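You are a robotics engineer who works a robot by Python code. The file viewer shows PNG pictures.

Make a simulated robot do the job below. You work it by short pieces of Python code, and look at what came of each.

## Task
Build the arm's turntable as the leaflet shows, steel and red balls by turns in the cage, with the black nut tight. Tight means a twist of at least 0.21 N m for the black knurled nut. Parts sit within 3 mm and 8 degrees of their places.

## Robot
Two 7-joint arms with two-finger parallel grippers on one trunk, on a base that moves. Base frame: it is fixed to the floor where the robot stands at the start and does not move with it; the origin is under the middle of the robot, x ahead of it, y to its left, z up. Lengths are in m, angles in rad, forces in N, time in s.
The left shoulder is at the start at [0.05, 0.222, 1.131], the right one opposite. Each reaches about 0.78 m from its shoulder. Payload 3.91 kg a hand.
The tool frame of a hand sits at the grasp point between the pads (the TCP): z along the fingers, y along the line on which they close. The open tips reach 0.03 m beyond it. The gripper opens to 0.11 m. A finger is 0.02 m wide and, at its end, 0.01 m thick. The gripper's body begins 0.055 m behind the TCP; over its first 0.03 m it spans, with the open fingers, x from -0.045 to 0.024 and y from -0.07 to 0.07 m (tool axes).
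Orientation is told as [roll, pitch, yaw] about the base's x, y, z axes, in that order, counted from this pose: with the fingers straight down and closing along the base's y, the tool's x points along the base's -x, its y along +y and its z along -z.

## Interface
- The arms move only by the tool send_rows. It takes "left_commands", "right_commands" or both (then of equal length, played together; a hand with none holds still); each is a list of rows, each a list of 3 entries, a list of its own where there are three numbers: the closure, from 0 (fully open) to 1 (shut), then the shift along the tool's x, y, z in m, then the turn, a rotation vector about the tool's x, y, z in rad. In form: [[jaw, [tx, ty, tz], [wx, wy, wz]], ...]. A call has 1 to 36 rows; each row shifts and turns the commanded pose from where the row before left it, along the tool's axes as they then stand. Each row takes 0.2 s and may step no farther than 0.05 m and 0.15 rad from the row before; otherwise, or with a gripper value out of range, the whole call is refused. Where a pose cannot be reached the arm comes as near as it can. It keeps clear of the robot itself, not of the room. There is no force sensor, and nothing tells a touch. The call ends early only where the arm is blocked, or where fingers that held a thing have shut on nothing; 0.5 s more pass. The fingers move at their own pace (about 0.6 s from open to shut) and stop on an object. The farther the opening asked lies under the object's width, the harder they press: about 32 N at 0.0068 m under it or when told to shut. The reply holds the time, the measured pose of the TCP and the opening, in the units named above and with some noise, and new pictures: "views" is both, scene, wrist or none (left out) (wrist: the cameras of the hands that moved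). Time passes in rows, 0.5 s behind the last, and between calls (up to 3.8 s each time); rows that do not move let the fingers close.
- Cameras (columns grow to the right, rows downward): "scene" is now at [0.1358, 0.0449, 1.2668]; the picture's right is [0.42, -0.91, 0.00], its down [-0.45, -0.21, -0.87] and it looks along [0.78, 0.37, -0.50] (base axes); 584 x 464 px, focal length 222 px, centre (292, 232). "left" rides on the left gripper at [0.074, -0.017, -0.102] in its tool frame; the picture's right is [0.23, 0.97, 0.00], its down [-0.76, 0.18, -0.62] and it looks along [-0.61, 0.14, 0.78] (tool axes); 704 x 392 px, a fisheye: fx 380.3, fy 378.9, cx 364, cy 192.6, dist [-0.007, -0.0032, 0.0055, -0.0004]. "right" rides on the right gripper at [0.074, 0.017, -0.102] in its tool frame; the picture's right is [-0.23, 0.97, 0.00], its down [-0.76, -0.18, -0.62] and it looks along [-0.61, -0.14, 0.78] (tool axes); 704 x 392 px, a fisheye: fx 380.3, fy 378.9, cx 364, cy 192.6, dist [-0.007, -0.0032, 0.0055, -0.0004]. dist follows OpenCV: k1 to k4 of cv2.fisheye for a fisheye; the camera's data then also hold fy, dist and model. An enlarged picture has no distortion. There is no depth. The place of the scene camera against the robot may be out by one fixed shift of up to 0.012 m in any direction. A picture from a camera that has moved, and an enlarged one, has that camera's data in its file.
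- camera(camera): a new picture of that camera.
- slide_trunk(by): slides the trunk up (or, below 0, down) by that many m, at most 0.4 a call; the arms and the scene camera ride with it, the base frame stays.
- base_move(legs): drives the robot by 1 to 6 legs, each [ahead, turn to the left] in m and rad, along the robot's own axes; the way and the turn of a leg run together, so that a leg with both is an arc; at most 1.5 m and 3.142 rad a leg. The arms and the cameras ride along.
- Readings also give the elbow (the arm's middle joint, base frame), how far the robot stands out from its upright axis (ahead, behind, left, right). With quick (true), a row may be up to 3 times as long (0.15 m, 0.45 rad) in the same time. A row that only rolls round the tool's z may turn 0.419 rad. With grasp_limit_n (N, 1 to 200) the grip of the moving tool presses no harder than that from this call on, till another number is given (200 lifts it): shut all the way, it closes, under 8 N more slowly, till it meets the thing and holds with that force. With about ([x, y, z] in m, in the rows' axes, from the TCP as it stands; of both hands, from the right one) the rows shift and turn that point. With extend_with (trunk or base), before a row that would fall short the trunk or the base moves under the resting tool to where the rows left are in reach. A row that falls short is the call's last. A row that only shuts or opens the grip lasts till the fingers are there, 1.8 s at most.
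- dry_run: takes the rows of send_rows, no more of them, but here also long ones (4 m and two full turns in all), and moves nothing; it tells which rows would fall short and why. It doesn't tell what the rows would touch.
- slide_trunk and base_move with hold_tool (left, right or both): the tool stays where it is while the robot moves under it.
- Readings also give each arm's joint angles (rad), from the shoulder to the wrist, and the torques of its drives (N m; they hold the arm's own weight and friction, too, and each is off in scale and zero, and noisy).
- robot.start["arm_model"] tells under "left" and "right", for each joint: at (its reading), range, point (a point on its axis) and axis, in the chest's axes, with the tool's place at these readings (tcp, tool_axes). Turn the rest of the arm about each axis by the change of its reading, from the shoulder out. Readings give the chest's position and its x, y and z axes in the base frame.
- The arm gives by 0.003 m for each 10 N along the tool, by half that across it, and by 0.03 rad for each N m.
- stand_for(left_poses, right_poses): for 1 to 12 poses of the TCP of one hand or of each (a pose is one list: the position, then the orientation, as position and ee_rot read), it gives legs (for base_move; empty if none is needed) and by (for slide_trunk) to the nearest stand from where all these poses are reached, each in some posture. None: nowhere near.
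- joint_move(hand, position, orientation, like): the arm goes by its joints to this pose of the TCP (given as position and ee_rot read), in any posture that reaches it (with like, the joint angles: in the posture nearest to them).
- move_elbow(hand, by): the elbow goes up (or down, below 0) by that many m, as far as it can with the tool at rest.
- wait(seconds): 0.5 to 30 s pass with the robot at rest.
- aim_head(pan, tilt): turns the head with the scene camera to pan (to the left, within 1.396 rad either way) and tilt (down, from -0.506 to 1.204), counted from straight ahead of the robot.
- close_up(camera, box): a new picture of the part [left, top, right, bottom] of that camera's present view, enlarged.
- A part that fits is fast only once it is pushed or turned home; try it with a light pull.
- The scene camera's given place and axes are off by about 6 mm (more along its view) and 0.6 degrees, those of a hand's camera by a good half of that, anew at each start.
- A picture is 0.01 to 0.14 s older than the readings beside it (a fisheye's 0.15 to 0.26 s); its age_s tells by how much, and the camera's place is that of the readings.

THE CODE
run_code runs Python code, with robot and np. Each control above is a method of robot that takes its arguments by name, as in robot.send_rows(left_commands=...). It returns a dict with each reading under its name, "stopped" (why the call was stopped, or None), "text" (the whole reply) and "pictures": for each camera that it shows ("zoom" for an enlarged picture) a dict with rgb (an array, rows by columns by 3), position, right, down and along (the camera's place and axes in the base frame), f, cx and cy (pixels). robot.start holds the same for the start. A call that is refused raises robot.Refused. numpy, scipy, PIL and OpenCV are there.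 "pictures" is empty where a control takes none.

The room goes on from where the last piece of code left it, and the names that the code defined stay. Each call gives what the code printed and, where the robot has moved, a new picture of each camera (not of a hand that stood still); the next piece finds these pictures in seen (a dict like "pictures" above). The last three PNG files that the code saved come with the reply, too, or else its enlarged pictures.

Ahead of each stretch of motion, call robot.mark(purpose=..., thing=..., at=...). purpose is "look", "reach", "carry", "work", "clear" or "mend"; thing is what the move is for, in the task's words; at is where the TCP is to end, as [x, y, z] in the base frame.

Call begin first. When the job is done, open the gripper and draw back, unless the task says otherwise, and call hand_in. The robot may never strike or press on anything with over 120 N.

Request:
begin()

```text
The code runs in /workdir/runs/start0.
t: 0.0
left_position: [0.2904, 0.2812, 1.1387]
left_ee_rot: [0.002, -0.001, 0.001]
left_grip_width: 0.11
left_joint angles: [-0.136, 2.063, 0.689, 2.14, -0.874, 1.698, -2.316]
left_joint torques: [6.16, 7.03, 2.51, -3.38, 0.05, -0.07, -0.01]
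left_elbow: [0.0861, 0.4808, 1.28]
right_position: [0.4009, 0.0428, 1.1164]
right_ee_rot: [0.002, 0.001, -0.001]
right_grip_width: 0.1101
right_joint angles: [2.059, 0.094, -1.604, 1.403, -1.093, 1.662, -1.819]
right_joint torques: [12.58, 2.43, 5.38, -2.51, -0.02, 0.05, 0.04]
right_elbow: [0.314, -0.2312, 1.2693]
trunk travel left (down, up): [-0.373, 0.11]
robot x, y, heading: [0.0018, -0.0005, 0.002]
stands out: [0.446, 0.293, 0.551, 0.293]
chest position: [0.0005, -0.0004, 1.1305]
chest axes: [[1.0, 0.0, 0.0], [0.0, 1.0, 0.0], [0.0, 0.0, 1.0]]
head pan, tilt: [0.438, 0.525]
at 0 s; pictures: scene, right, left
```

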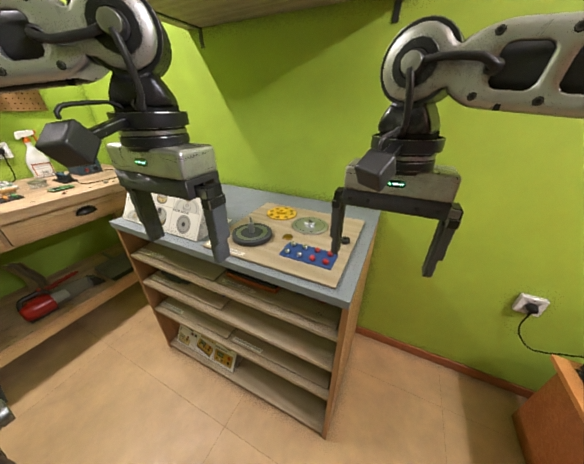

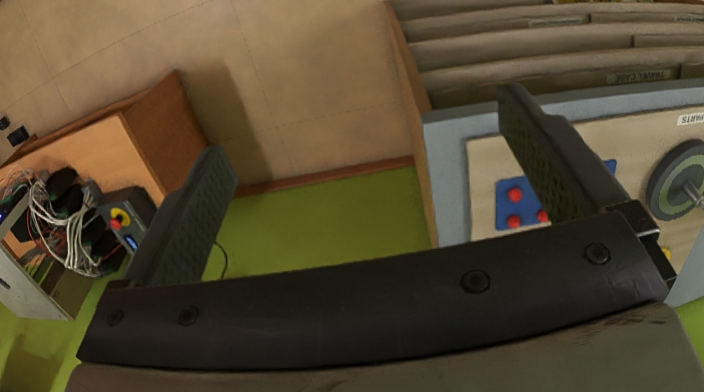

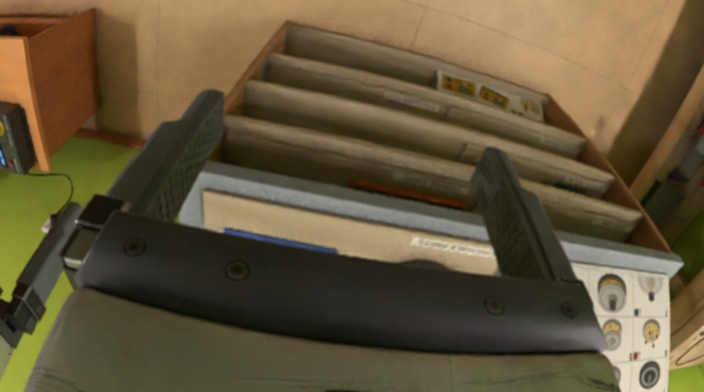

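```python
from PIL import Image
print(robot.start.keys())
print(robot.start['arm_model'])
print({k:v for k,v in robot.start['pictures']['scene'].items() if k!='rgb'})
r=robot.close_up(camera='scene',box=[215,185,365,295]); Image.fromarray(r['pictures']['zoom']['rgb']).save('a.png')
print(r['text'])
print({k:v for k,v in r['pictures']['zoom'].items() if k!='rgb'}, r['pictures']['zoom']['rgb'].shape)
r=robot.close_up(camera='scene',box=[115,175,215,255]); Image.fromarray(r['pictures']['zoom']['rgb']).save('b.png')
r=robot.close_up(camera='left',box=[560,250,704,392]); Image.fromarray(r['pictures']['zoom']['rgb']).save('c.png')
```

```text
dict_keys(['stopped', 'text', 't', 'left_position', 'left_ee_rot', 'left_grip_width', 'left_joint angles', 'left_joint torques', 'left_elbow', 'right_position', 'right_ee_rot', 'right_grip_width', 'right_joint angles', 'right_joint torques', 'right_elbow', 'trunk travel left (down, up)', 'robot x, y, heading', 'stands out', 'chest position', 'chest axes', 'head pan, tilt', 'pictures', 'arm_model'])
{'left': {'at': [-0.13666, 2.06263, 0.68975, 2.13908, -0.87371, 1.69838, -2.31675], 'range': [[-1.15192, 2.96706], [-0.40143, 2.56563], [-2.56563, 2.56563], [0.03491, 2.51327], [-2.86234, 2.86234], [-2.00713, 2.00713], [-3.00197, 3.00197]], 'point': [[0.05, 0.1578, 0.0], [0.05, 0.2222, 0.0], [0.0557, 0.3009, 0.0418], [0.086, 0.4786, 0.1482], [0.1582, 0.4231, 0.1728], [0.2902, 0.2806, 0.1978], [0.2902, 0.2806, 0.1428]], 'axis': [[0.0, -1.0, 0.0], [0.9907, 0.0, -0.1363], [-0.0644, -0.8815, -0.4678], [0.5377, 0.3643, -0.7604], [-0.6739, 0.7277, -0.1279], [0.7337, 0.6795, 0.0], [-0.0005, 0.0005, 1.0]], 'slides': [False, False, False, False, False, False, False], 'tcp': [0.2903, 0.2805, 0.0078], 'tool_axes': [[-1.0, -0.0011, -0.0005], [-0.0011, 1.0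, -0.0005], [0.0005, -0.0005, -1.0]]}, 'right': {'at': [2.05914, 0.09477, -1.60413, 1.40394, -1.0931, 1.66173, -1.81811], 'range': [[-1.15192, 2.96706], [-0.40143, 2.56563], [-2.56563, 2.56563], [0.03491, 2.51327], [-2.86234, 2.86234], [-2.00713, 2.00713], [-3.00197, 3.00197]], 'point': [[0.05, -0.1578, 0.0], [0.05, -0.2222, 0.0], [0.1285, -0.2307, 0.0417], [0.3136, -0.2305, 0.1393], [0.3531, -0.1467, 0.1569], [0.4009, 0.0424, 0.175], [0.4009, 0.0425, 0.12]], 'axis': [[0.0, -1.0, 0.0], [0.4691, 0.0, -0.8831], [0.8792, -0.0946, 0.467], [-0.4661, 0.0332, 0.8841], [0.2438, 0.9654, 0.0922], [-0.9696, 0.2449, -0.0003], [0.0006, 0.0012, -1.0]], 'slides': [False, False, False, False, False, False, False], 'tcp': [0.401, 0.0426, -0.015], 'tool_axes': [[-1.0, 0.0, -0.0006], [0.0, 1.0, 0.0012], [0.0006, 0.0012, -1.0]]}}
{'position': array([0.1358, 0.0449, 1.2668]), 'right': array([ 0.4245, -0.9054,  0.    ]), 'down': array([-0.4537, -0.2127, -0.8654]), 'along': array([ 0.7835,  0.3673, -0.5011]), 'f': 221.8, 'cx': 292.0, 'cy': 232.0, 'age_s': 0.031}
3.89 times; it has an f, cx and cy of its own
{'position': array([0.1358, 0.0449, 1.2668]), 'right': array([ 0.4245, -0.9054,  0.    ]), 'down': array([-0.4537, -0.2127, -0.8654]), 'along': array([ 0.7835,  0.3673, -0.5011]), 'f': 863.7, 'cx': 299.8, 'cy': 200.9, 'age_s': 0.031} (464, 584, 3)
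at 0 s; pictures: a.png, b.png, c.png
```

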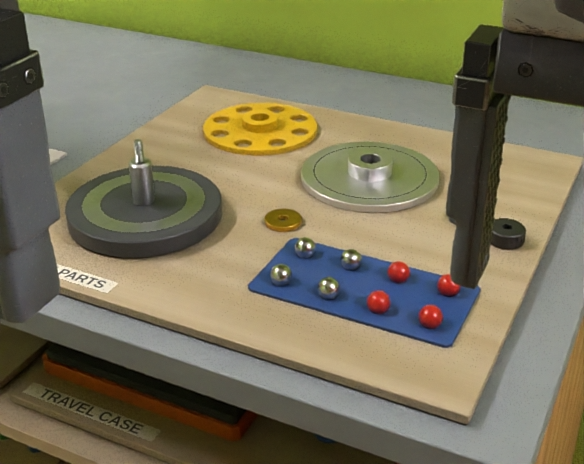

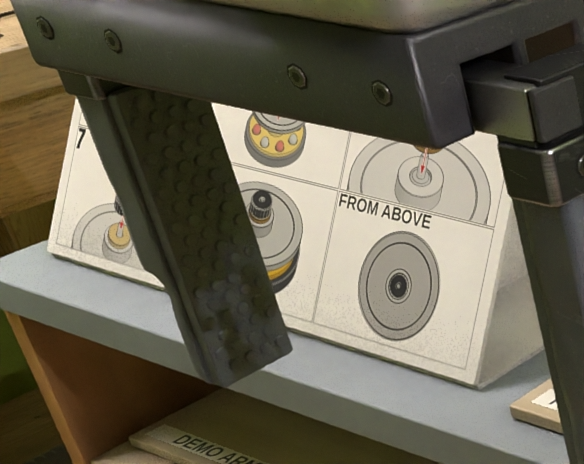

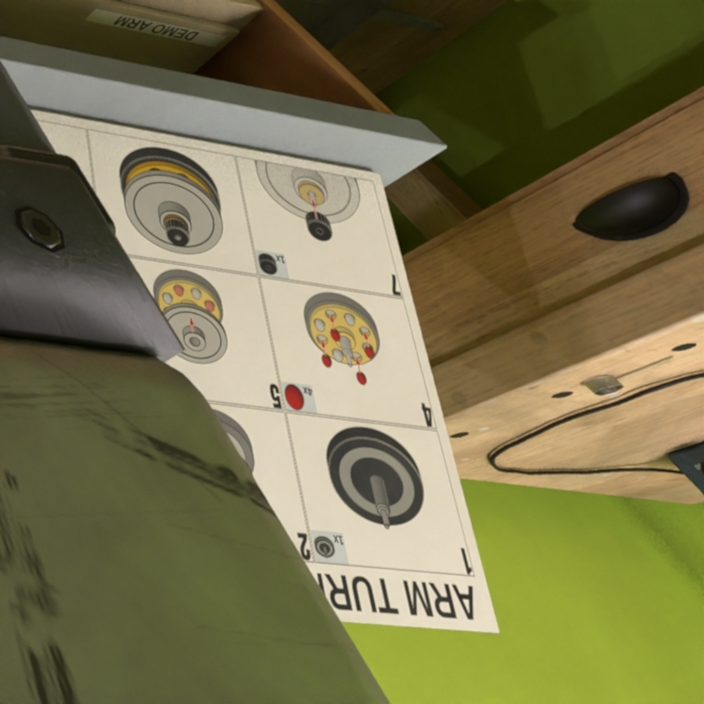

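```python
import cv2
from scipy.spatial.transform import Rotation as Rot
def zoom(cam,box,name=None,rot=False):
    r=robot.close_up(camera=cam,box=[float(b) for b in box]); p=r['pictures']['zoom']
    if name:
        im=Image.fromarray(p['rgb'])
        if rot: im=im.rotate(180)
        im.save(name)
    return p
def ray(p,u,v):
    if 'dist' in p and p['dist'] is not None and np.any(p['dist']):
        K=np.array([[p['f'],0,p['cx']],[0,p.get('fy',p['f']),p['cy']],[0,0,1.]])
        xy=cv2.fisheye.undistortPoints(np.array([[[u,v]]],float),K,np.array(p['dist'],float))[0,0]
    else:
        xy=((u-p['cx'])/p['f'],(v-p['cy'])/p.get('fy',p['f']))
    d=np.array(p['along'])+xy[0]*np.array(p['right'])+xy[1]*np.array(p['down'])
    return np.array(p['position']),d/np.linalg.norm(d)
def onz(p,u,v,z):
    o,d=ray(p,u,v); return o+d*(z-o[2])/d[2]
def tri(*rs):
    A=np.zeros((3,3));b=np.zeros(3)
    for o,d in rs:
        M=np.eye(3)-np.outer(d,d);A+=M;b+=M@o
    x=np.linalg.solve(A,b)
    return x,[float(np.linalg.norm(np.cross(x-o,d))) for o,d in rs]
def proj(p,X):
    X=np.atleast_2d(X)-np.array(p['position'])
    c=np.stack([X@np.array(p['right']),X@np.array(p['down']),X@np.array(p['along'])],1)
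    if 'dist' in p and p['dist'] is not None and np.any(p['dist']):
        K=np.array([[p['f'],0,p['cx']],[0,p.get('fy',p['f']),p['cy']],[0,0,1.]])
        return cv2.fisheye.projectPoints(c[:,None,:],np.zeros(3),np.zeros(3),K,np.array(p['dist'],float))[0][:,0]
    return np.stack([p['cx']+p['f']*c[:,0]/c[:,2],p['cy']+p.get('fy',p['f'])*c[:,1]/c[:,2]],1)
zr=zoom('right',[470,100,704,260],'a.png')
print({k:v for k,v in zr.items() if k!='rgb'})
print({k:v for k,v in robot.start['pictures']['right'].items() if k!='rgb'})
zs1=zoom('scene',[225,195,305,259],'b.png')
zs2=zoom('scene',[275,210,355,274],'c.png')
```

```text
{'position': array([0.3268, 0.0591, 1.218 ]), 'right': array([ 2.261e-01,  9.741e-01, -2.000e-04]), 'down': array([ 0.7617, -0.1768,  0.6233]), 'along': array([ 0.6072, -0.141 , -0.782 ]), 'f': 696.3, 'cx': -199.5, 'cy': 386.8, 'age_s': 0.175}
{'position': array([0.3268, 0.0591, 1.218 ]), 'right': array([ 2.261e-01,  9.741e-01, -2.000e-04]), 'down': array([ 0.7617, -0.1768,  0.6233]), 'along': array([ 0.6072, -0.141 , -0.782 ]), 'f': 380.3, 'cx': 364.0, 'cy': 192.6, 'fy': 378.9, 'dist': array([-0.007 , -0.0032,  0.0055, -0.0004]), 'model': 'fisheye', 'age_s': 0.175}
at 0 s; pictures: a.png, b.png, c.png
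```

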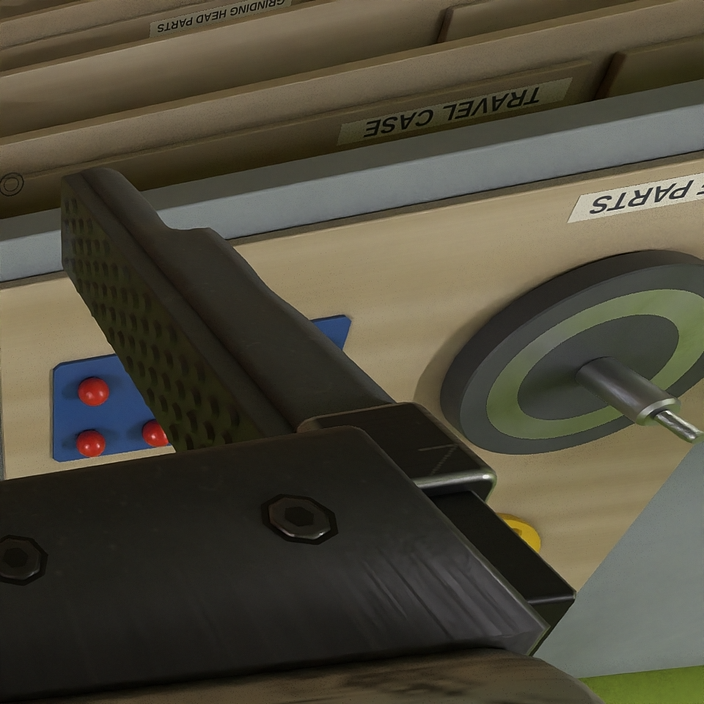

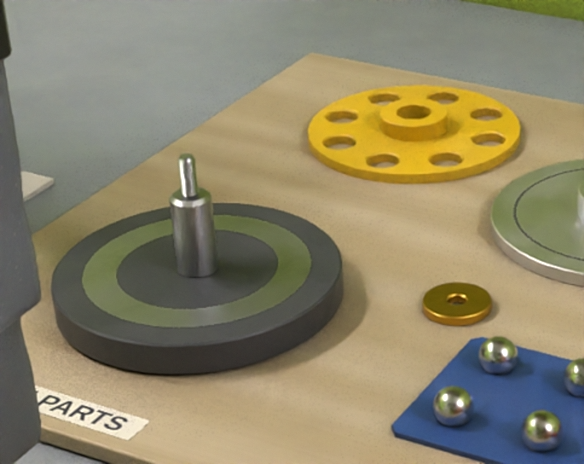

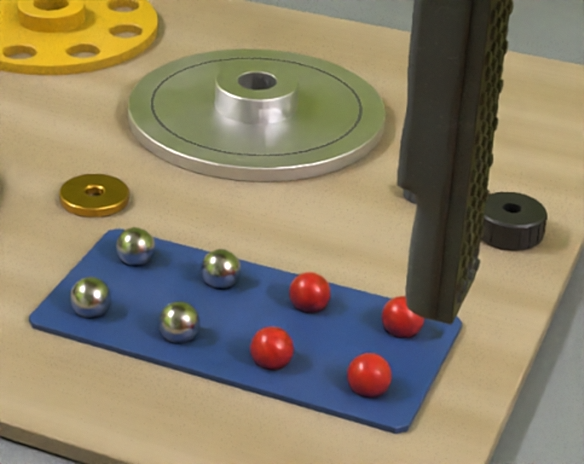

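```python
np.set_printoptions(precision=4,suppress=True)
print(tri(ray(zr,93,391),ray(zs2,370,375)))
print(tri(ray(zr,90,444),ray(zs2,403,316)))
print(tri(ray(zr,155,433),ray(zs2,310,292)))
print('post top',tri(ray(zr,698,435),ray(zs1,186,156)))
print('shoulder',tri(ray(zr,661,410),ray(zs1,191,196)))
print('post foot',tri(ray(zr,595,371),ray(zs1,197,268)))
print('mat corner',tri(ray(zr,350,317),ray(zs2,30,321)))
```

```text
(array([0.6394, 0.1754, 0.873 ]), [0.0020584492312097115, 0.0020584492312095103])
(array([0.6952, 0.1776, 0.8647]), [0.001954801657203991, 0.0019548016572039726])
(array([0.6881, 0.2176, 0.8704]), [0.00232920296591972, 0.002329202965919709])
post top (array([0.6464, 0.429 , 0.9651]), [0.004194018459274494, 0.004194018459274123])
shoulder (array([0.6464, 0.4288, 0.9462]), [0.00460160528996641, 0.004601605289966505])
post foot (array([0.6583, 0.439 , 0.9014]), [0.004937870983644865, 0.004937870983644804])
mat corner (array([0.6058, 0.3108, 0.8823]), [0.0039295749155637705, 0.003929574915563742])
at 0 s; pictures: none, as the robot has not moved
```

```python
S=robot.start['pictures']['scene']
for n,(u,v) in dict(FL=(110,222),FR=(350,303),BR=(381,210),leafL=(123,218),leafR=(197,241)).items(): print(n,onz(S,u,v,0.865))
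print('cage',onz(zs1,415,112,0.885),'plate',onz(zs2,258,81,0.895),'washer',onz(zs2,95,190,0.875),'nut',onz(zs2,512,208,0.885))
print('base', onz(zs1,197,268,0.89), onz(zs1,52,285,0.89),onz(zs1,343,262,0.89))
L=[[0.66,0.44,0.9,0,0,0],[0.82,0.44,0.88,0,0,0],[0.66,0.44,1.02,0,0,0],[0.64,0.3,0.88,0,0,0],[0.8,0.3,0.88,0,0,0]]
R=[[0.66,0.44,0.9,0,0,0],[0.64,0.18,0.88,0,0,0],[0.78,0.16,0.88,0,0,0]]
print(robot.stand_for(left_poses=L,right_poses=R)['text'])
print(robot.stand_for(left_poses=L+R)['text'])
zoom('scene',[100,170,400,450],'a.png')
zoom('left',[570,260,690,392],'b.png',True)
zoom('left',[595,305,660,365],'c.png',True)
```

```text
FL [0.532  1.0186 0.865 ]
FR [0.5227 0.0771 0.865 ]
BR [1.1023 0.0692 0.865 ]
leafL [0.5756 1.0084 0.865 ]
leafR [0.5729 0.6042 0.865 ]
cage [0.8758 0.4376 0.885 ] plate [0.817  0.2903 0.895 ] washer [0.7164 0.3328 0.875 ] nut [0.7672 0.1486 0.885 ]
base [0.6674 0.4443 0.89  ] [0.6261 0.4958 0.89  ] [0.7013 0.3853 0.89  ]
legs: None
by: None
legs: [[0.0, 0.588], [0.2704, 0.0], [0.0, -1.112]]
by: 0.0
at 0 s; pictures: scene, a.png, b.png, c.png
```

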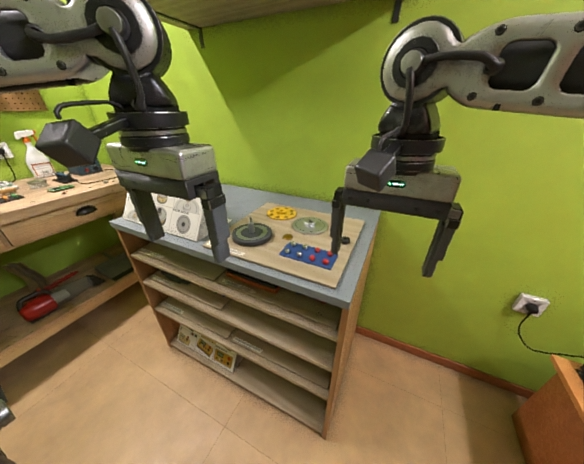

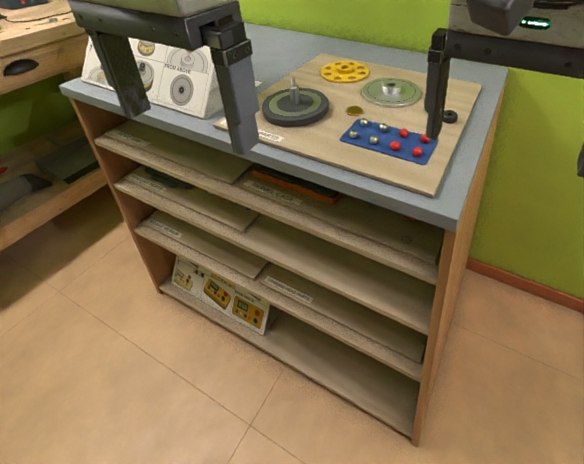

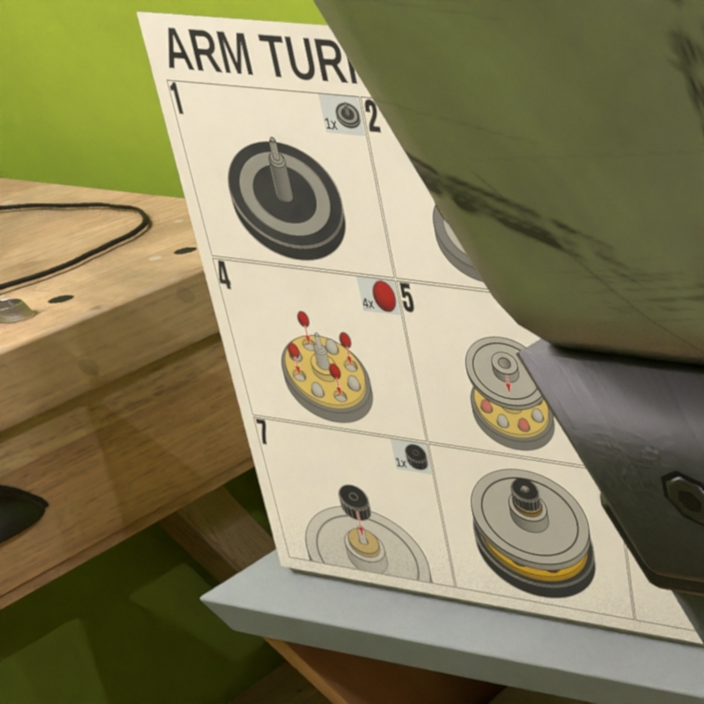

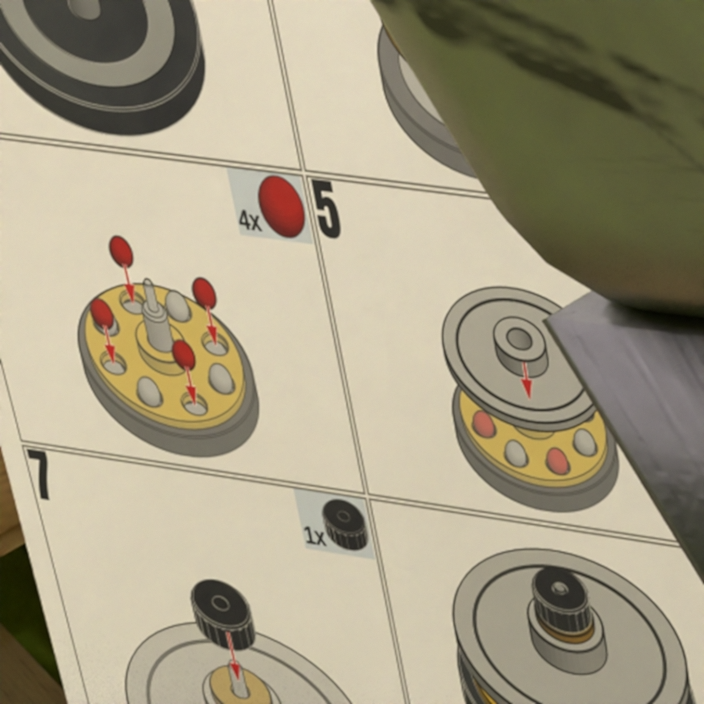

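```python
robot.mark(purpose='look',thing='way to the bench and the leaflet',at=[0.40,0.043,1.116])
r=robot.aim_head(pan=1.35,tilt=0.5)
print(r['text'])
```

```text
t: 1.6
left_position: [0.2904, 0.2812, 1.1387]
left_ee_rot: [0.002, -0.001, 0.001]
left_grip_width: 0.11
left_joint angles: [-0.136, 2.063, 0.689, 2.14, -0.874, 1.698, -2.316]
left_joint torques: [6.06, 6.97, 2.47, -3.38, 0.03, -0.07, 0.01]
left_elbow: [0.0861, 0.4808, 1.28]
right_position: [0.4009, 0.0428, 1.1164]
right_ee_rot: [0.002, 0.001, -0.001]
right_grip_width: 0.1101
right_joint angles: [2.059, 0.094, -1.604, 1.403, -1.093, 1.662, -1.819]
right_joint torques: [12.43, 2.4, 5.3, -2.45, -0.01, 0.05, 0.07]
right_elbow: [0.314, -0.2312, 1.2693]
trunk travel left (down, up): [-0.373, 0.11]
robot x, y, heading: [0.0018, -0.0005, 0.002]
stands out: [0.446, 0.293, 0.551, 0.293]
chest position: [0.0005, -0.0004, 1.1305]
chest axes: [[1.0, 0.0, 0.0], [0.0, 1.0, 0.0], [0.0, 0.0, 1.0]]
head pan, tilt: [1.347, 0.499]
at 2 s; pictures: scene
```

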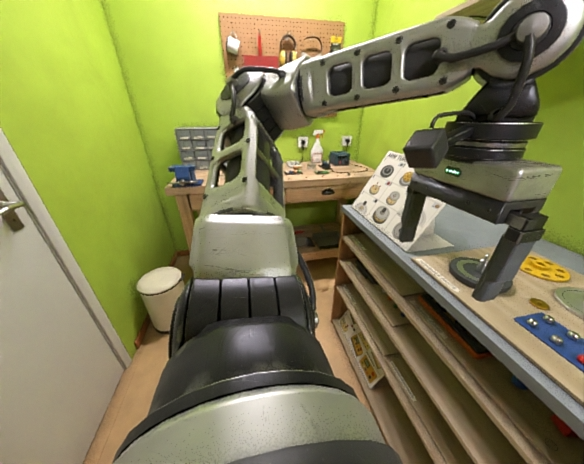

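```python
S2=seen['scene'];print({k:v for k,v in S2.items() if k!='rgb'})
print('wall',onz(S2,127,368,0),onz(S2,85,460,0),onz(S2,147,325,0),'bin',onz(S2,165,333,0))
print('cabinet foot',onz(S2,333,337,0),onz(S,325,438,0),onz(S,170,346,0))
zoom('scene',[350,145,450,245],'a.png')
zs3=zoom('scene',[440,235,584,350],'b.png')
AM=robot.start['arm_model']
def fk(hand,q):
    m=AM[hand];R=np.eye(3);t=np.zeros(3);pts=[];axs=[]
    for i in range(7):
        a=np.array(m['axis'][i]);a=a/np.linalg.norm(a);p=np.array(m['point'][i])
        pts.append(R@p+t);axs.append(R@a)
        Ri=Rot.from_rotvec(a*(q[i]-m['at'][i])).as_matrix()
        t=R@(p-Ri@p)+t;R=R@Ri
    return R@np.array(m['tcp'])+t,R@np.array(m['tool_axes']).T,np.array(pts),np.array(axs)
print(fk('right',robot.start['right_joint angles'])[:2])
def simlegs(legs,p=(0,0,0)):
    x,y,h=p
    for a,t in legs:
        for i in range(50):
            x+=a/50*np.cos(h+t/100);y+=a/50*np.sin(h+t/100);h+=t/50
        print(round(x,3),round(y,3),round(h,3))
simlegs([[0,1.25],[0.40,0],[0.13,-0.72]])
```

```text
{'position': array([0.0635, 0.104 , 1.2696]), 'right': array([ 0.9753, -0.2208,  0.    ]), 'down': array([-0.1057, -0.4666, -0.8781]), 'along': array([ 0.1939,  0.8564, -0.4784]), 'f': 221.8, 'cx': 292.0, 'cy': 232.0, 'age_s': 0.036}
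wall [-0.6812  1.0212  0.    ] [-0.6949  0.6398  0.    ] [-0.6684  1.3114  0.    ] bin [-0.5331  1.2176  0.    ]
cabinet foot [0.5238 0.9485 0.    ] [0.5487 0.0789 0.    ] [0.5601 1.0574 0.    ]
(array([ 0.401 ,  0.0428, -0.015 ]), array([[-1.    , -0.0008,  0.0003],
       [-0.0008,  1.    ,  0.0012],
       [-0.0003,  0.0012, -1.    ]]))
0.0 0.0 1.25
0.126 0.38 1.25
0.206 0.478 0.53
at 2 s; pictures: a.png, b.png
```

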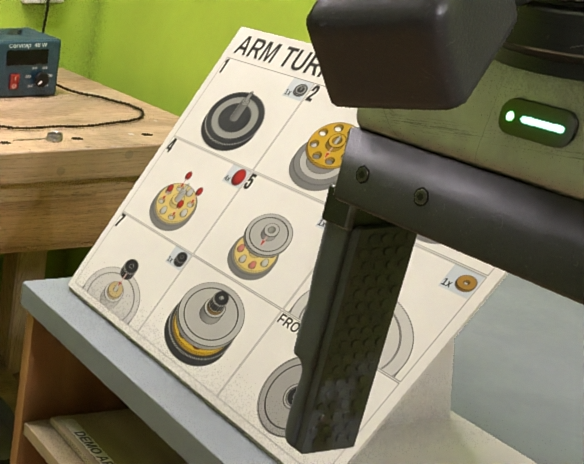

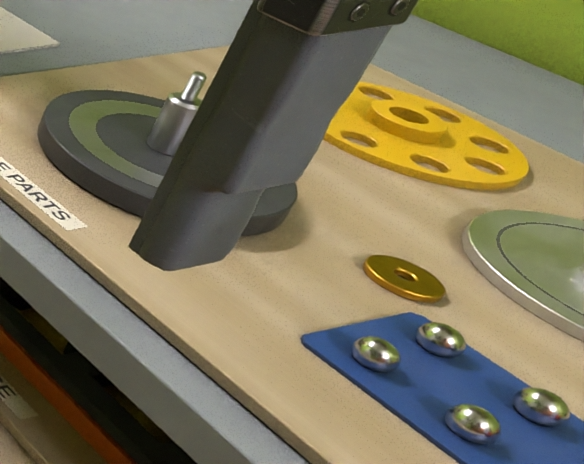

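```python
from scipy.optimize import least_squares
R0=np.diag([-1.,1,-1])
def Rt(rpy): return Rot.from_euler('xyz',rpy).as_matrix()@R0
def ik(hand,p,R,stand,q0,cz=1.1305):
    Rz=Rot.from_euler('z',stand[2]).as_matrix();pc=Rz.T@(np.array(p)-[stand[0],stand[1],cz]);Rc=Rz.T@R
    rg=np.array(AM[hand]['range'])
    def f(q):
        a,b,_,_=fk(hand,q);return np.r_[a-pc,0.3*Rot.from_matrix(b@Rc.T).as_rotvec(),0.002*(q-q0)]
    s=least_squares(f,np.clip(q0,rg[:,0]+.06,rg[:,1]-.06),bounds=(rg[:,0]+.05,rg[:,1]-.05));return s.x,np.linalg.norm(s.fun[:6])
P=dict(cage=[0.865,0.435,0.91],cageup=[0.865,0.435,1.0],base=[0.66,0.44,0.93],baseup=[0.66,0.44,1.03],plate=[0.81,0.29,0.91],nut=[0.76,0.15,0.9],b1=[0.63,0.3,0.9],b2=[0.64,0.175,0.9])
q0=np.array(robot.start['right_joint angles'])
for st in [(0.206,0.478,0.53),(0.2,0.5,0.7)]:
  for yaw in [0,0.5]:
    print(st,yaw)
    for k,p in P.items():
        q,e=ik('right',p,Rt([0,0,yaw]),st,q0);print(' ',k,q.round(2),round(e,4))
print(robot.stand_for(right_poses=[p+[0,0,0.3] for p in P.values()])['text'])
```

```text
(0.206, 0.478, 0.53) 0
  cage [ 1.69  0.81 -1.92  1.11 -1.38  1.38 -2.35] 0.0
  cageup [ 1.85  0.81 -1.88  1.09 -1.35  1.57 -2.36] 0.0
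  base [ 1.84  1.13 -1.93  2.1  -1.53  1.42 -1.66] 0.0
  baseup [ 2.02  1.11 -1.78  2.05 -1.31  1.65 -1.68] 0.0
  plate [ 1.79  1.31 -1.94  1.53 -1.51  1.41 -2.41] 0.0
  nut [ 1.74  1.71 -1.85  1.62 -1.6   1.46 -2.69] 0.0
  b1 [ 1.73  1.7  -1.88  2.32 -1.69  1.47 -1.98] 0.0
  b2 [ 1.67  2.04 -1.78  2.15 -1.68  1.49 -2.49] 0.0001
(0.206, 0.478, 0.53) 0.5
  cage [ 1.68  0.81 -1.9   1.11 -1.39  1.39 -2.85] 0.0
  cageup [ 1.84  0.81 -1.85  1.09 -1.37  1.58 -2.86] 0.0
  base [ 1.84  1.13 -1.92  2.1  -1.53  1.42 -2.16] 0.0
  baseup [ 1.99  1.12 -1.74  2.05 -1.32  1.67 -2.18] 0.0
  plate [ 1.79  1.31 -1.94  1.53 -1.51  1.41 -2.91] 0.0
  nut [ 0.75  1.74 -1.01  1.77 -1.58  1.3  -2.95] 0.0426
  b1 [ 1.72  1.7  -1.88  2.32 -1.69  1.47 -2.48] 0.0001
  b2 [ 1.22  2.02 -1.49  2.16 -1.59  1.29 -2.95] 0.0039
(0.2, 0.5, 0.7) 0
  cage [ 1.76  1.17 -1.95  1.3  -1.44  1.39 -2.33] 0.0
  cageup [ 1.93  1.16 -1.89  1.29 -1.44  1.62 -2.34] 0.0
  base [ 1.82  1.52 -1.86  2.25 -1.59  1.53 -1.71] 0.0
  baseup [ 2.01  1.48 -1.69  2.19 -1.35  1.8  -1.7 ] 0.0
  plate [ 1.77  1.65 -1.85  1.61 -1.59  1.49 -2.49] 0.0
  nut [ 1.68  2.   -1.76  1.6  -1.62  1.49 -2.83] 0.0
  b1 [ 1.65  2.1  -1.8   2.36 -1.71  1.49 -2.16] 0.0001
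  b2 [ 1.62  2.36 -1.73  2.12 -1.67  1.48 -2.68] 0.0001
(0.2, 0.5, 0.7) 0.5
  cage [ 1.75  1.17 -1.94  1.3  -1.45  1.4  -2.83] 0.0
  cageup [ 1.92  1.17 -1.87  1.29 -1.45  1.63 -2.84] 0.0
  base [ 1.82  1.52 -1.87  2.25 -1.59  1.53 -2.21] 0.0
  baseup [ 2.01  1.48 -1.68  2.19 -1.35  1.81 -2.2 ] 0.0
  plate [ 1.57  1.65 -1.67  1.63 -1.59  1.47 -2.95] 0.0065
  nut [ 1.    2.01 -1.41  1.83 -1.57  1.17 -2.95] 0.0652
  b1 [ 1.64  2.09 -1.79  2.36 -1.71  1.49 -2.66] 0.0001
  b2 [ 1.    2.29 -1.53  2.21 -1.57  1.05 -2.95] 0.0329
legs: [[0.0, 1.03], [0.4373, 0.0], [0.0, 0.017]]
by: 0.1
at 2 s; pictures: scene
```

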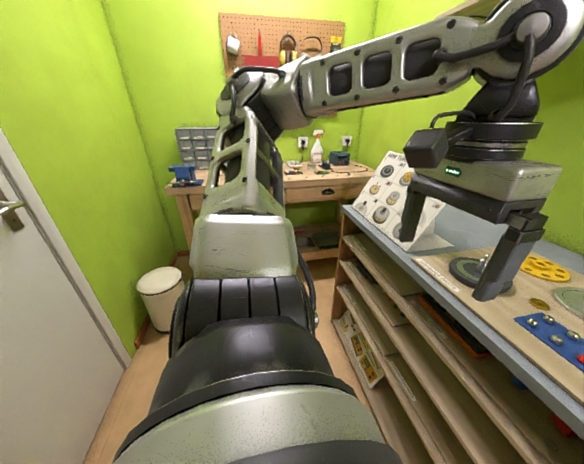

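```python
robot.mark(purpose='reach',thing='bench with the turntable parts',at=[0.53,0.718,1.116])
r=robot.base_move(legs=[[0,1.26],[0.40,0],[0.13,-0.73]])
print(r['stopped'],r['robot x, y, heading'])
r=robot.aim_head(pan=-0.55,tilt=0.7)
print(r['text'])
```

```text
None [0.2059, 0.473, 0.525]
t: 11.8
left_position: [0.3206, 0.8642, 1.1393]
left_ee_rot: [0.002, 0.002, 0.519]
left_grip_width: 0.11
left_joint angles: [-0.136, 2.063, 0.689, 2.14, -0.873, 1.698, -2.316]
left_joint torques: [6.13, 6.91, 2.53, -3.4, 0.04, -0.08, 0.01]
left_elbow: [0.0468, 0.934, 1.2791]
right_position: [0.534, 0.7116, 1.1163]
right_ee_rot: [0.003, 0.0, 0.517]
right_grip_width: 0.1101
right_joint angles: [2.058, 0.094, -1.604, 1.403, -1.094, 1.662, -1.817]
right_joint torques: [12.35, 2.57, 5.37, -2.47, 0.0, 0.05, 0.06]
right_elbow: [0.5923, 0.4312, 1.2686]
trunk travel left (down, up): [-0.373, 0.11]
robot x, y, heading: [0.206, 0.4731, 0.525]
stands out: [0.446, 0.293, 0.551, 0.293]
chest position: [0.2056, 0.4765, 1.1307]
chest axes: [[0.8687, 0.4953, 0.0], [-0.4953, 0.8687, 0.0], [0.0, 0.0, 1.0]]
head pan, tilt: [-0.55, 0.702]
at 12 s; pictures: scene, right, left
```

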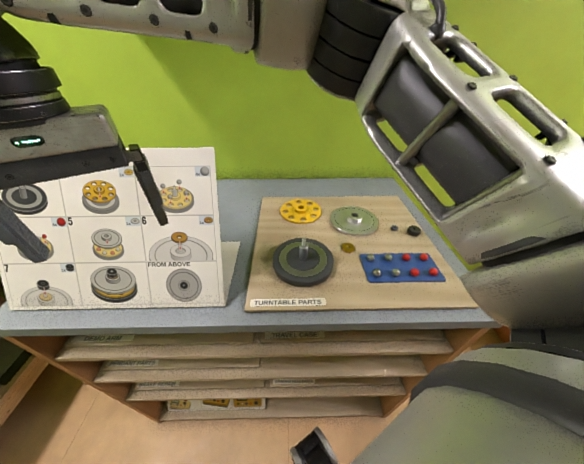

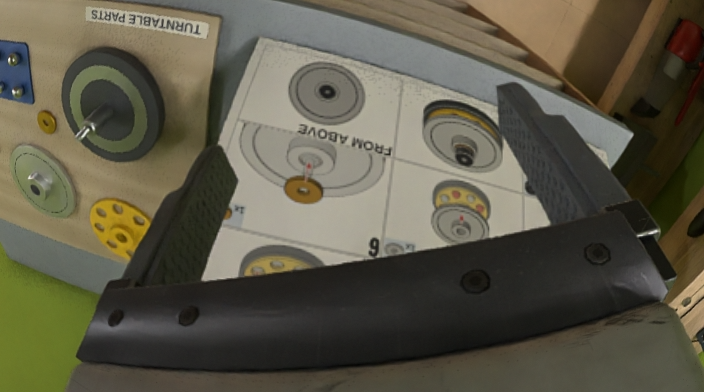

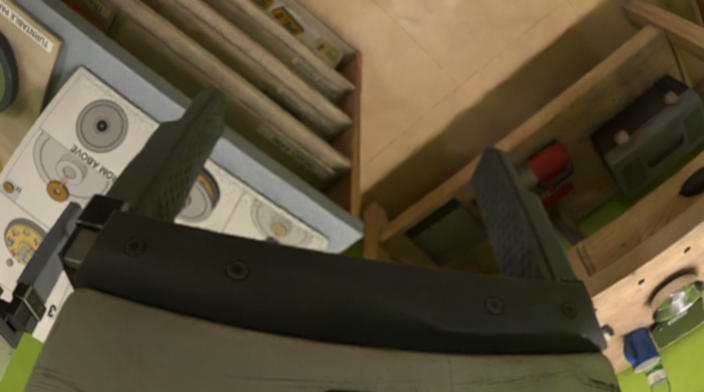

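```python
S3=seen['scene']
zoom('scene',[55,150,225,240],'a.png')
zoom('scene',[70,210,225,310],'b.png')
zoom('scene',[265,190,450,300],'c.png')
```

```text
at 12 s; pictures: a.png, b.png, c.png
```

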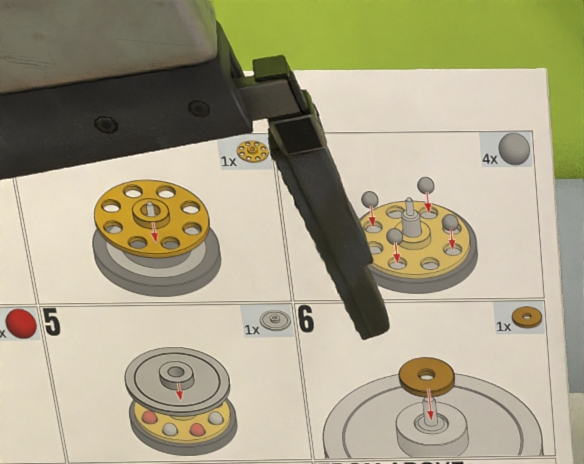

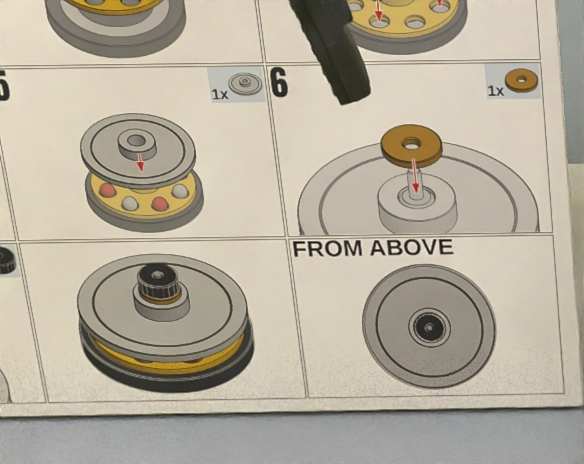

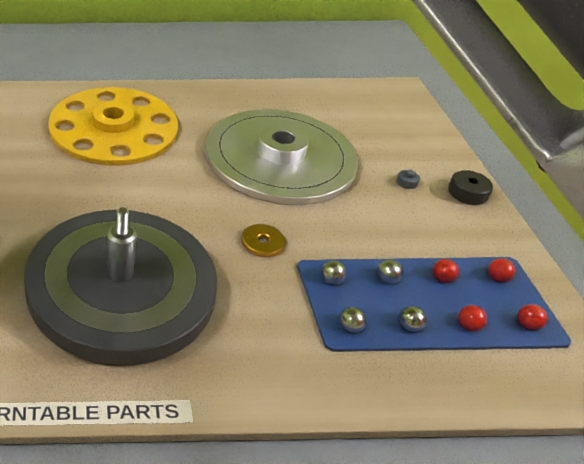

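```python
def zat(cam,X,name=None,w=None,rot=False):
    p=robot.camera(camera=cam)['pictures'][cam]
    u,v=proj(p,np.array(X))[0]
    H,W=p['rgb'].shape[:2]
    if w is None: w=97 if cam=='scene' else 117
    h=w*464/584 if cam=='scene' else w
    l=np.clip(u-w/2,0,W-w);t=np.clip(v-h/2,0,H-h)
    return zoom(cam,[l,t,l+w,t+h],name,rot)
sb=zoom('scene',[265,228,342,289],'a.png')
sc=zoom('scene',[270,188,332,237],'b.png')
sp=zoom('scene',[322,198,392,256])
sn=zoom('scene',[380,212,430,250],'c.png')
sm=zoom('scene',[355,235,450,305])
Image.fromarray(sp['rgb']).save('sp.jpg',quality=95);Image.fromarray(sm['rgb']).save('sm.jpg',quality=95)
rb=zoom('right',[30,35,175,180]);Image.fromarray(rb['rgb']).save('rb.jpg',quality=95)
rc=zoom('right',[0,130,160,270]);Image.fromarray(rc['rgb']).save('rc.jpg',quality=95)
for p in (sb,sc,sp,sn,rb,rc): print({k:v for k,v in p.items() if k!='rgb'})
print(robot.camera(camera='right').keys())
```

```text
{'position': array([0.3394, 0.4928, 1.2487]), 'right': array([-0.031 , -0.9995,  0.    ]), 'down': array([-0.6451,  0.02  , -0.7638]), 'along': array([ 0.7634, -0.0237, -0.6454]), 'f': 1682.6, 'cx': 204.8, 'cy': 31.0, 'age_s': 0.024}
{'position': array([0.3394, 0.4928, 1.2487]), 'right': array([-0.031 , -0.9995,  0.    ]), 'down': array([-0.6451,  0.02  , -0.7638]), 'along': array([ 0.7634, -0.0237, -0.6454]), 'f': 2089.7, 'cx': 207.2, 'cy': 415.7, 'age_s': 0.024}
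{'position': array([0.3394, 0.4928, 1.2487]), 'right': array([-0.031 , -0.9995,  0.    ]), 'down': array([-0.6451,  0.02  , -0.7638]), 'along': array([ 0.7634, -0.0237, -0.6454]), 'f': 1774.8, 'cx': -228.0, 'cy': 272.0, 'age_s': 0.024}
{'position': array([0.3394, 0.4928, 1.2487]), 'right': array([-0.031 , -0.9995,  0.    ]), 'down': array([-0.6451,  0.02  , -0.7638]), 'along': array([ 0.7634, -0.0237, -0.6454]), 'f': 2591.2, 'cx': -1027.8, 'cy': 243.7, 'age_s': 0.024}
{'position': array([0.4601, 0.69  , 1.217 ]), 'right': array([-0.2847,  0.9585,  0.0025]), 'down': array([0.7502, 0.2213, 0.623 ]), 'along': array([ 0.5967,  0.1793, -0.7822]), 'f': 886.2, 'cx': 1185.7, 'cy': 648.6, 'age_s': 0.168}
{'position': array([0.4601, 0.69  , 1.217 ]), 'right': array([-0.2847,  0.9585,  0.0025]), 'down': array([0.7502, 0.2213, 0.623 ]), 'along': array([ 0.5967,  0.1793, -0.7822]), 'f': 805.6, 'cx': 1184.0, 'cy': 326.9, 'age_s': 0.168}
dict_keys(['stopped', 'text', 'taken', 'pictures'])
at 12 s; pictures: a.png, b.png, c.png
```

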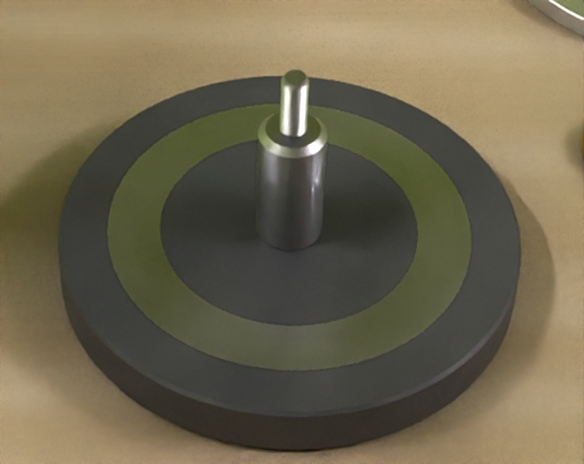

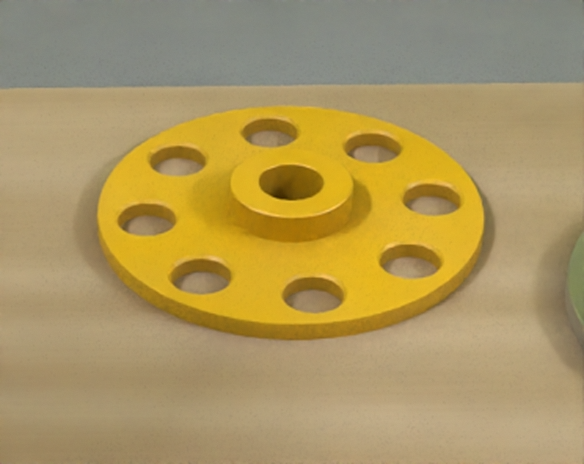

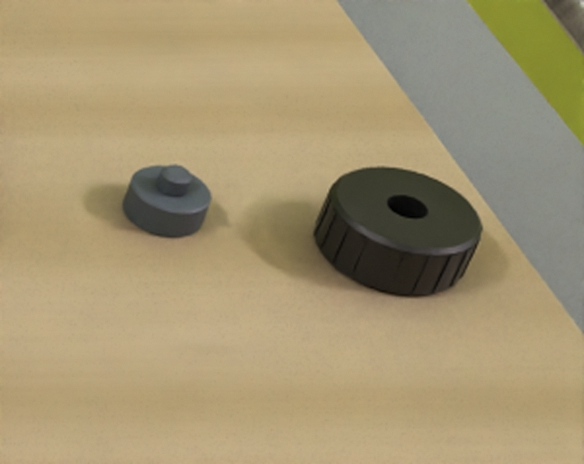

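View /workdir/runs/start0/rb.jpg

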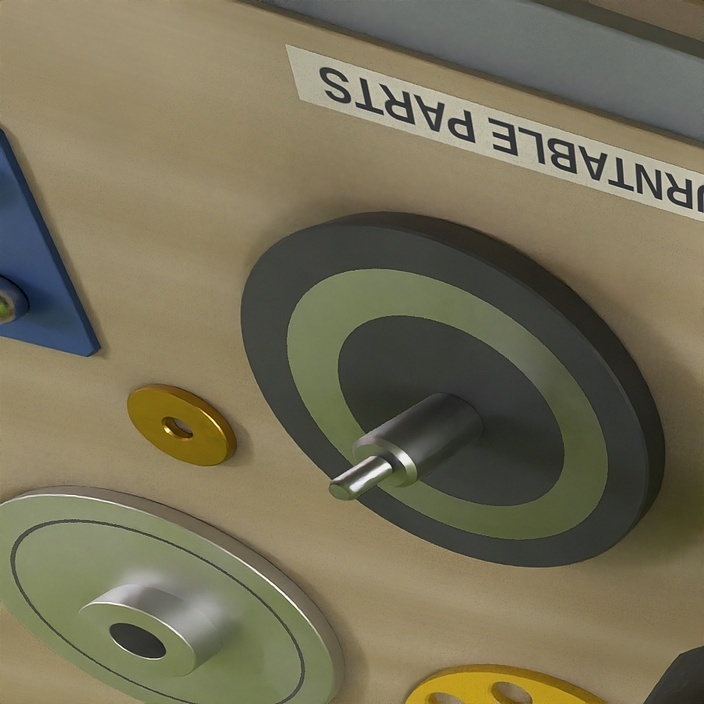

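View /workdir/runs/start0/rc.jpg

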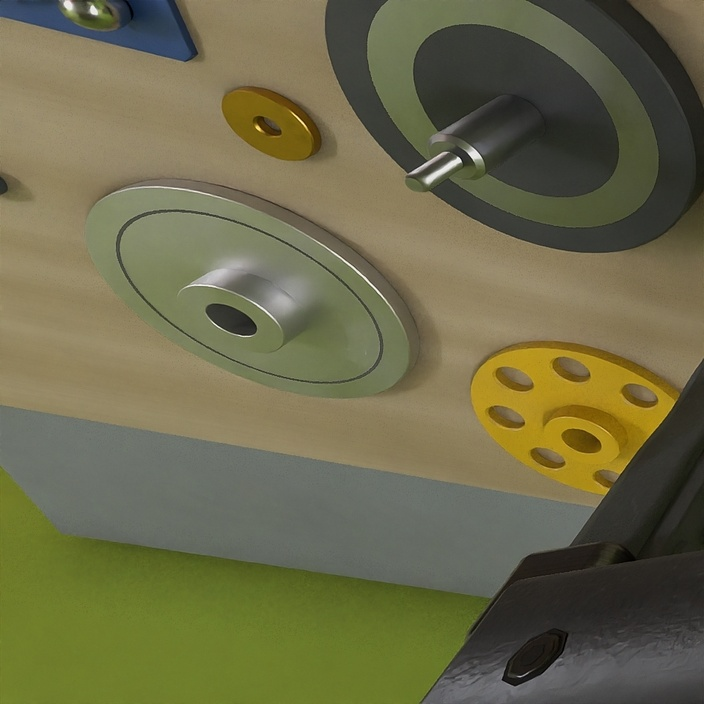

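```python
print('tip',tri(ray(sb,295,77),ray(rb,339,490)))
print('shoulder',tri(ray(sb,293,128),ray(rb,384,463)))
print('cage hub',tri(ray(sc,291,182),ray(rc,581,440)))
print('cage pocket',tri(ray(sc,314,293),ray(rc,571,369)),tri(ray(sc,410,260),ray(rc,514,379)))
def circ(c,r,n=90,a0=0,a1=2*np.pi):
    a=np.linspace(a0,a1,n,endpoint=False);return np.array(c)+r*np.stack([np.cos(a),np.sin(a),0*a],1)
def fitc(p,pts,z):
    X=np.array([onz(p,u,v,z) for u,v in pts])[:,:2]
    A=np.c_[2*X,np.ones(len(X))];s=np.linalg.lstsq(A,(X**2).sum(1),rcond=None)[0]
    r=np.sqrt(s[2]+s[0]**2+s[1]**2);return np.array([s[0],s[1],z,r])
from scipy.ndimage import map_coordinates,gaussian_filter
def edges(p,c,r,w=6,n=120,sig=1.0):
    im=gaussian_filter(p['rgb'].astype(float),(sig,sig,0));H,W=im.shape[:2]
    uv=proj(p,circ(c,r,n));t=np.roll(uv,-1,0)-np.roll(uv,1,0);t/=np.linalg.norm(t,axis=1)[:,None];nn=np.c_[t[:,1],-t[:,0]]
    s=np.arange(-w,w+.01,0.25);out=[]
    for q,d in zip(uv,nn):
        L=q+s[:,None]*d
        if L.min()<1 or L[:,0].max()>W-2 or L[:,1].max()>H-2: continue
        v=np.stack([map_coordinates(im[...,k],[L[:,1],L[:,0]],order=1) for k in range(3)],1)
        g=gaussian_filter(np.linalg.norm(np.gradient(v,axis=0),axis=1),2)*4;i=g.argmax()
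        if 0<i<len(s)-1 and g[i]>2: out.append(L[i])
    return np.array(out)
def refine(p,pts,z,w=5,tol=1.0):
    c=fitc(p,pts,z) if np.ndim(pts)==2 else np.array(pts,float)
    rng=np.random.default_rng(0)
    for ww in (w,3):
        e=edges(p,c[:3],c[3],ww);X=np.array([onz(p,u,v,z) for u,v in e])[:,:2]
        px=np.linalg.norm(c[:3]-p['position'])/p['f'];best=None
        for k in range(300):
            Y=X[rng.choice(len(X),3,replace=False)]
            try:s=np.linalg.solve(np.c_[2*Y,np.ones(3)],(Y**2).sum(1))
            except Exception: continue
            rr=np.sqrt(s[2]+s[0]**2+s[1]**2);m=np.abs(np.linalg.norm(X-s[:2],axis=1)-rr)<tol*px
            if best is None or m.sum()>best.sum():best=m
        e=e[best];c=fitc(p,e,z)
    return c,e
c1,e1=refine(sb,[(107,238),(290,370),(470,238),(250,108)],0.89);c2,e2=refine(rb,[(287,345),(365,268),(608,460),(520,539)],0.89)
print(len(e1),len(e2))
for z in (0.88,0.89,0.9): print(fitc(sb,e1,z),fitc(rb,e2,z))
```

```text
tip (array([0.6795, 0.4574, 0.9465]), [0.0018344056054069623, 0.0018344056054069528])
shoulder (array([0.6806, 0.4573, 0.9257]), [0.001227219507437847, 0.0012272195074377824])
cage hub (array([0.8951, 0.4484, 0.8807]), [0.004182429236815626, 0.004182429236815642])
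cage pocket (array([0.8487, 0.444 , 0.8702]), [0.0032434385485388254, 0.003243438548538793]) (array([0.8633, 0.4133, 0.872 ]), [0.0038171128114664688, 0.0038171128114663014])
117 117
[0.6847 0.4571 0.88   0.054 ] [0.6863 0.4517 0.88   0.0569]
[0.6754 0.4581 0.89   0.0525] [0.6796 0.4588 0.89   0.0552]
[0.666  0.4591 0.9    0.0511] [0.6729 0.4658 0.9    0.0536]
at 12 s; pictures: none, as the robot has not moved
```

```python
from scipy.interpolate import PchipInterpolator
last=r
CMD=dict(p=np.array(r['right_position']),R=Rt(r['right_ee_rot']),w=0.11)
def jaw(w): return float(np.clip(1-w/0.11,0,1))
def mkpath(pts,rad=0.03):
    pts=[np.array(p,float) for p in pts];out=[pts[0]]
    for i in range(1,len(pts)-1):
        a,b,c=pts[i-1:i+2];la,lc=np.linalg.norm(a-b),np.linalg.norm(c-b)
        d=min(rad,la*0.5,lc*0.5);A=b+(a-b)/la*d;C=b+(c-b)/lc*d
        for t in np.linspace(0,1,10): out.append((1-t)**2*A+2*t*(1-t)*b+t*t*C)
    out.append(pts[-1]);out=np.array(out)
    return out,np.r_[0,np.cumsum(np.linalg.norm(np.diff(out,axis=0),axis=1))]
def plan(pts,rpy=None,w=None,step=0.04,rad=0.03,n=None,wspan=(0,1),rspan=(0,1),rstep=0.13):
    P,s=mkpath([CMD['p']]+list(pts),rad);R1=CMD['R'] if rpy is None else Rt(rpy)
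    rv=Rot.from_matrix(CMD['R'].T@R1).as_rotvec();w1=CMD['w'] if w is None else w
    N=n or 1
    while True:
        t=np.arange(N+1)/N;u=0.25*t+0.75*(3*t*t-2*t**3)
        ur=np.clip((u-rspan[0])/(rspan[1]-rspan[0]),0,1)
        if np.diff(u).max()*s[-1]<=step and np.diff(ur).max()*np.linalg.norm(rv)<=rstep: break
        N+=1
    uw=np.clip((u-wspan[0])/(wspan[1]-wspan[0]),0,1)
    return [(np.array([np.interp(u[i]*s[-1],s,P[:,k]) for k in range(3)]),CMD['R']@Rot.from_rotvec(rv*ur[i]).as_matrix(),CMD['w']+(w1-CMD['w'])*uw[i]) for i in range(1,N+1)]
def torows(poses):
    p,R=CMD['p'],CMD['R'];rows=[]
    for p1,R1,w in poses:
        rows.append([jaw(w),[float(x) for x in np.round(R.T@(p1-p),7)],[float(x) for x in np.round(Rot.from_matrix(R.T@R1).as_rotvec(),7)]]);p,R=p1,R1
    return rows
LOG=[]
def run(poses,**kw):
    global last
    last=robot.send_rows(right_commands=torows(poses),**kw)
    CMD.update(p=poses[-1][0],R=poses[-1][1],w=poses[-1][2]);LOG.append((dict(CMD),last))
    print('t',last['t'],'rows',len(poses),'stop',last['stopped'],'cmd',CMD['p'],'err mm',(1e3*(np.array(last['right_position'])-CMD['p'])).round(1),'rot',last['right_ee_rot'],'w',last['right_grip_width'])
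    print('   q',last['right_joint angles'],'tau',last['right_joint torques'])
    if last['stopped']: print(last['text']);raise RuntimeError('stopped')
    return last
def go(pts,rpy=None,w=None,lim=None,**k):
    return run(plan(pts,rpy,w,**k),**({} if lim is None else dict(grasp_limit_n=lim)))
def grip(w,lim=None,n=1):
    return run([(CMD['p'],CMD['R'],w)]*n,**({} if lim is None else dict(grasp_limit_n=lim)))
ps=plan([[0.57,0.53,1.11],[0.70,0.45,1.04]],[0,0,-0.15],rad=0.08)
print(robot.dry_run(right_commands=torows(ps))['text'])
robot.mark(purpose='reach',thing='yellow cage',at=[0.70,0.45,1.04])
run(ps)
r1=zat('right',[0.68,0.457,0.90],'a.png',w=300)
r1t=zat('right',[0.68,0.457,0.935],'b.png')
```

```text
every row is in reach
t 14.6 rows 12 stop None cmd [0.7  0.45 1.04] err mm [-0.2  0.2 -1.6] rot [0.003, 0.002, -0.146] w 0.1101
   q [2.025, 1.019, -1.81, 1.864, -1.302, 1.646, -1.651] tau [10.46, -2.11, 5.83, -1.56, -0.1, 0.0, 0.05]
at 15 s; pictures: scene, right, a.png, b.png
```

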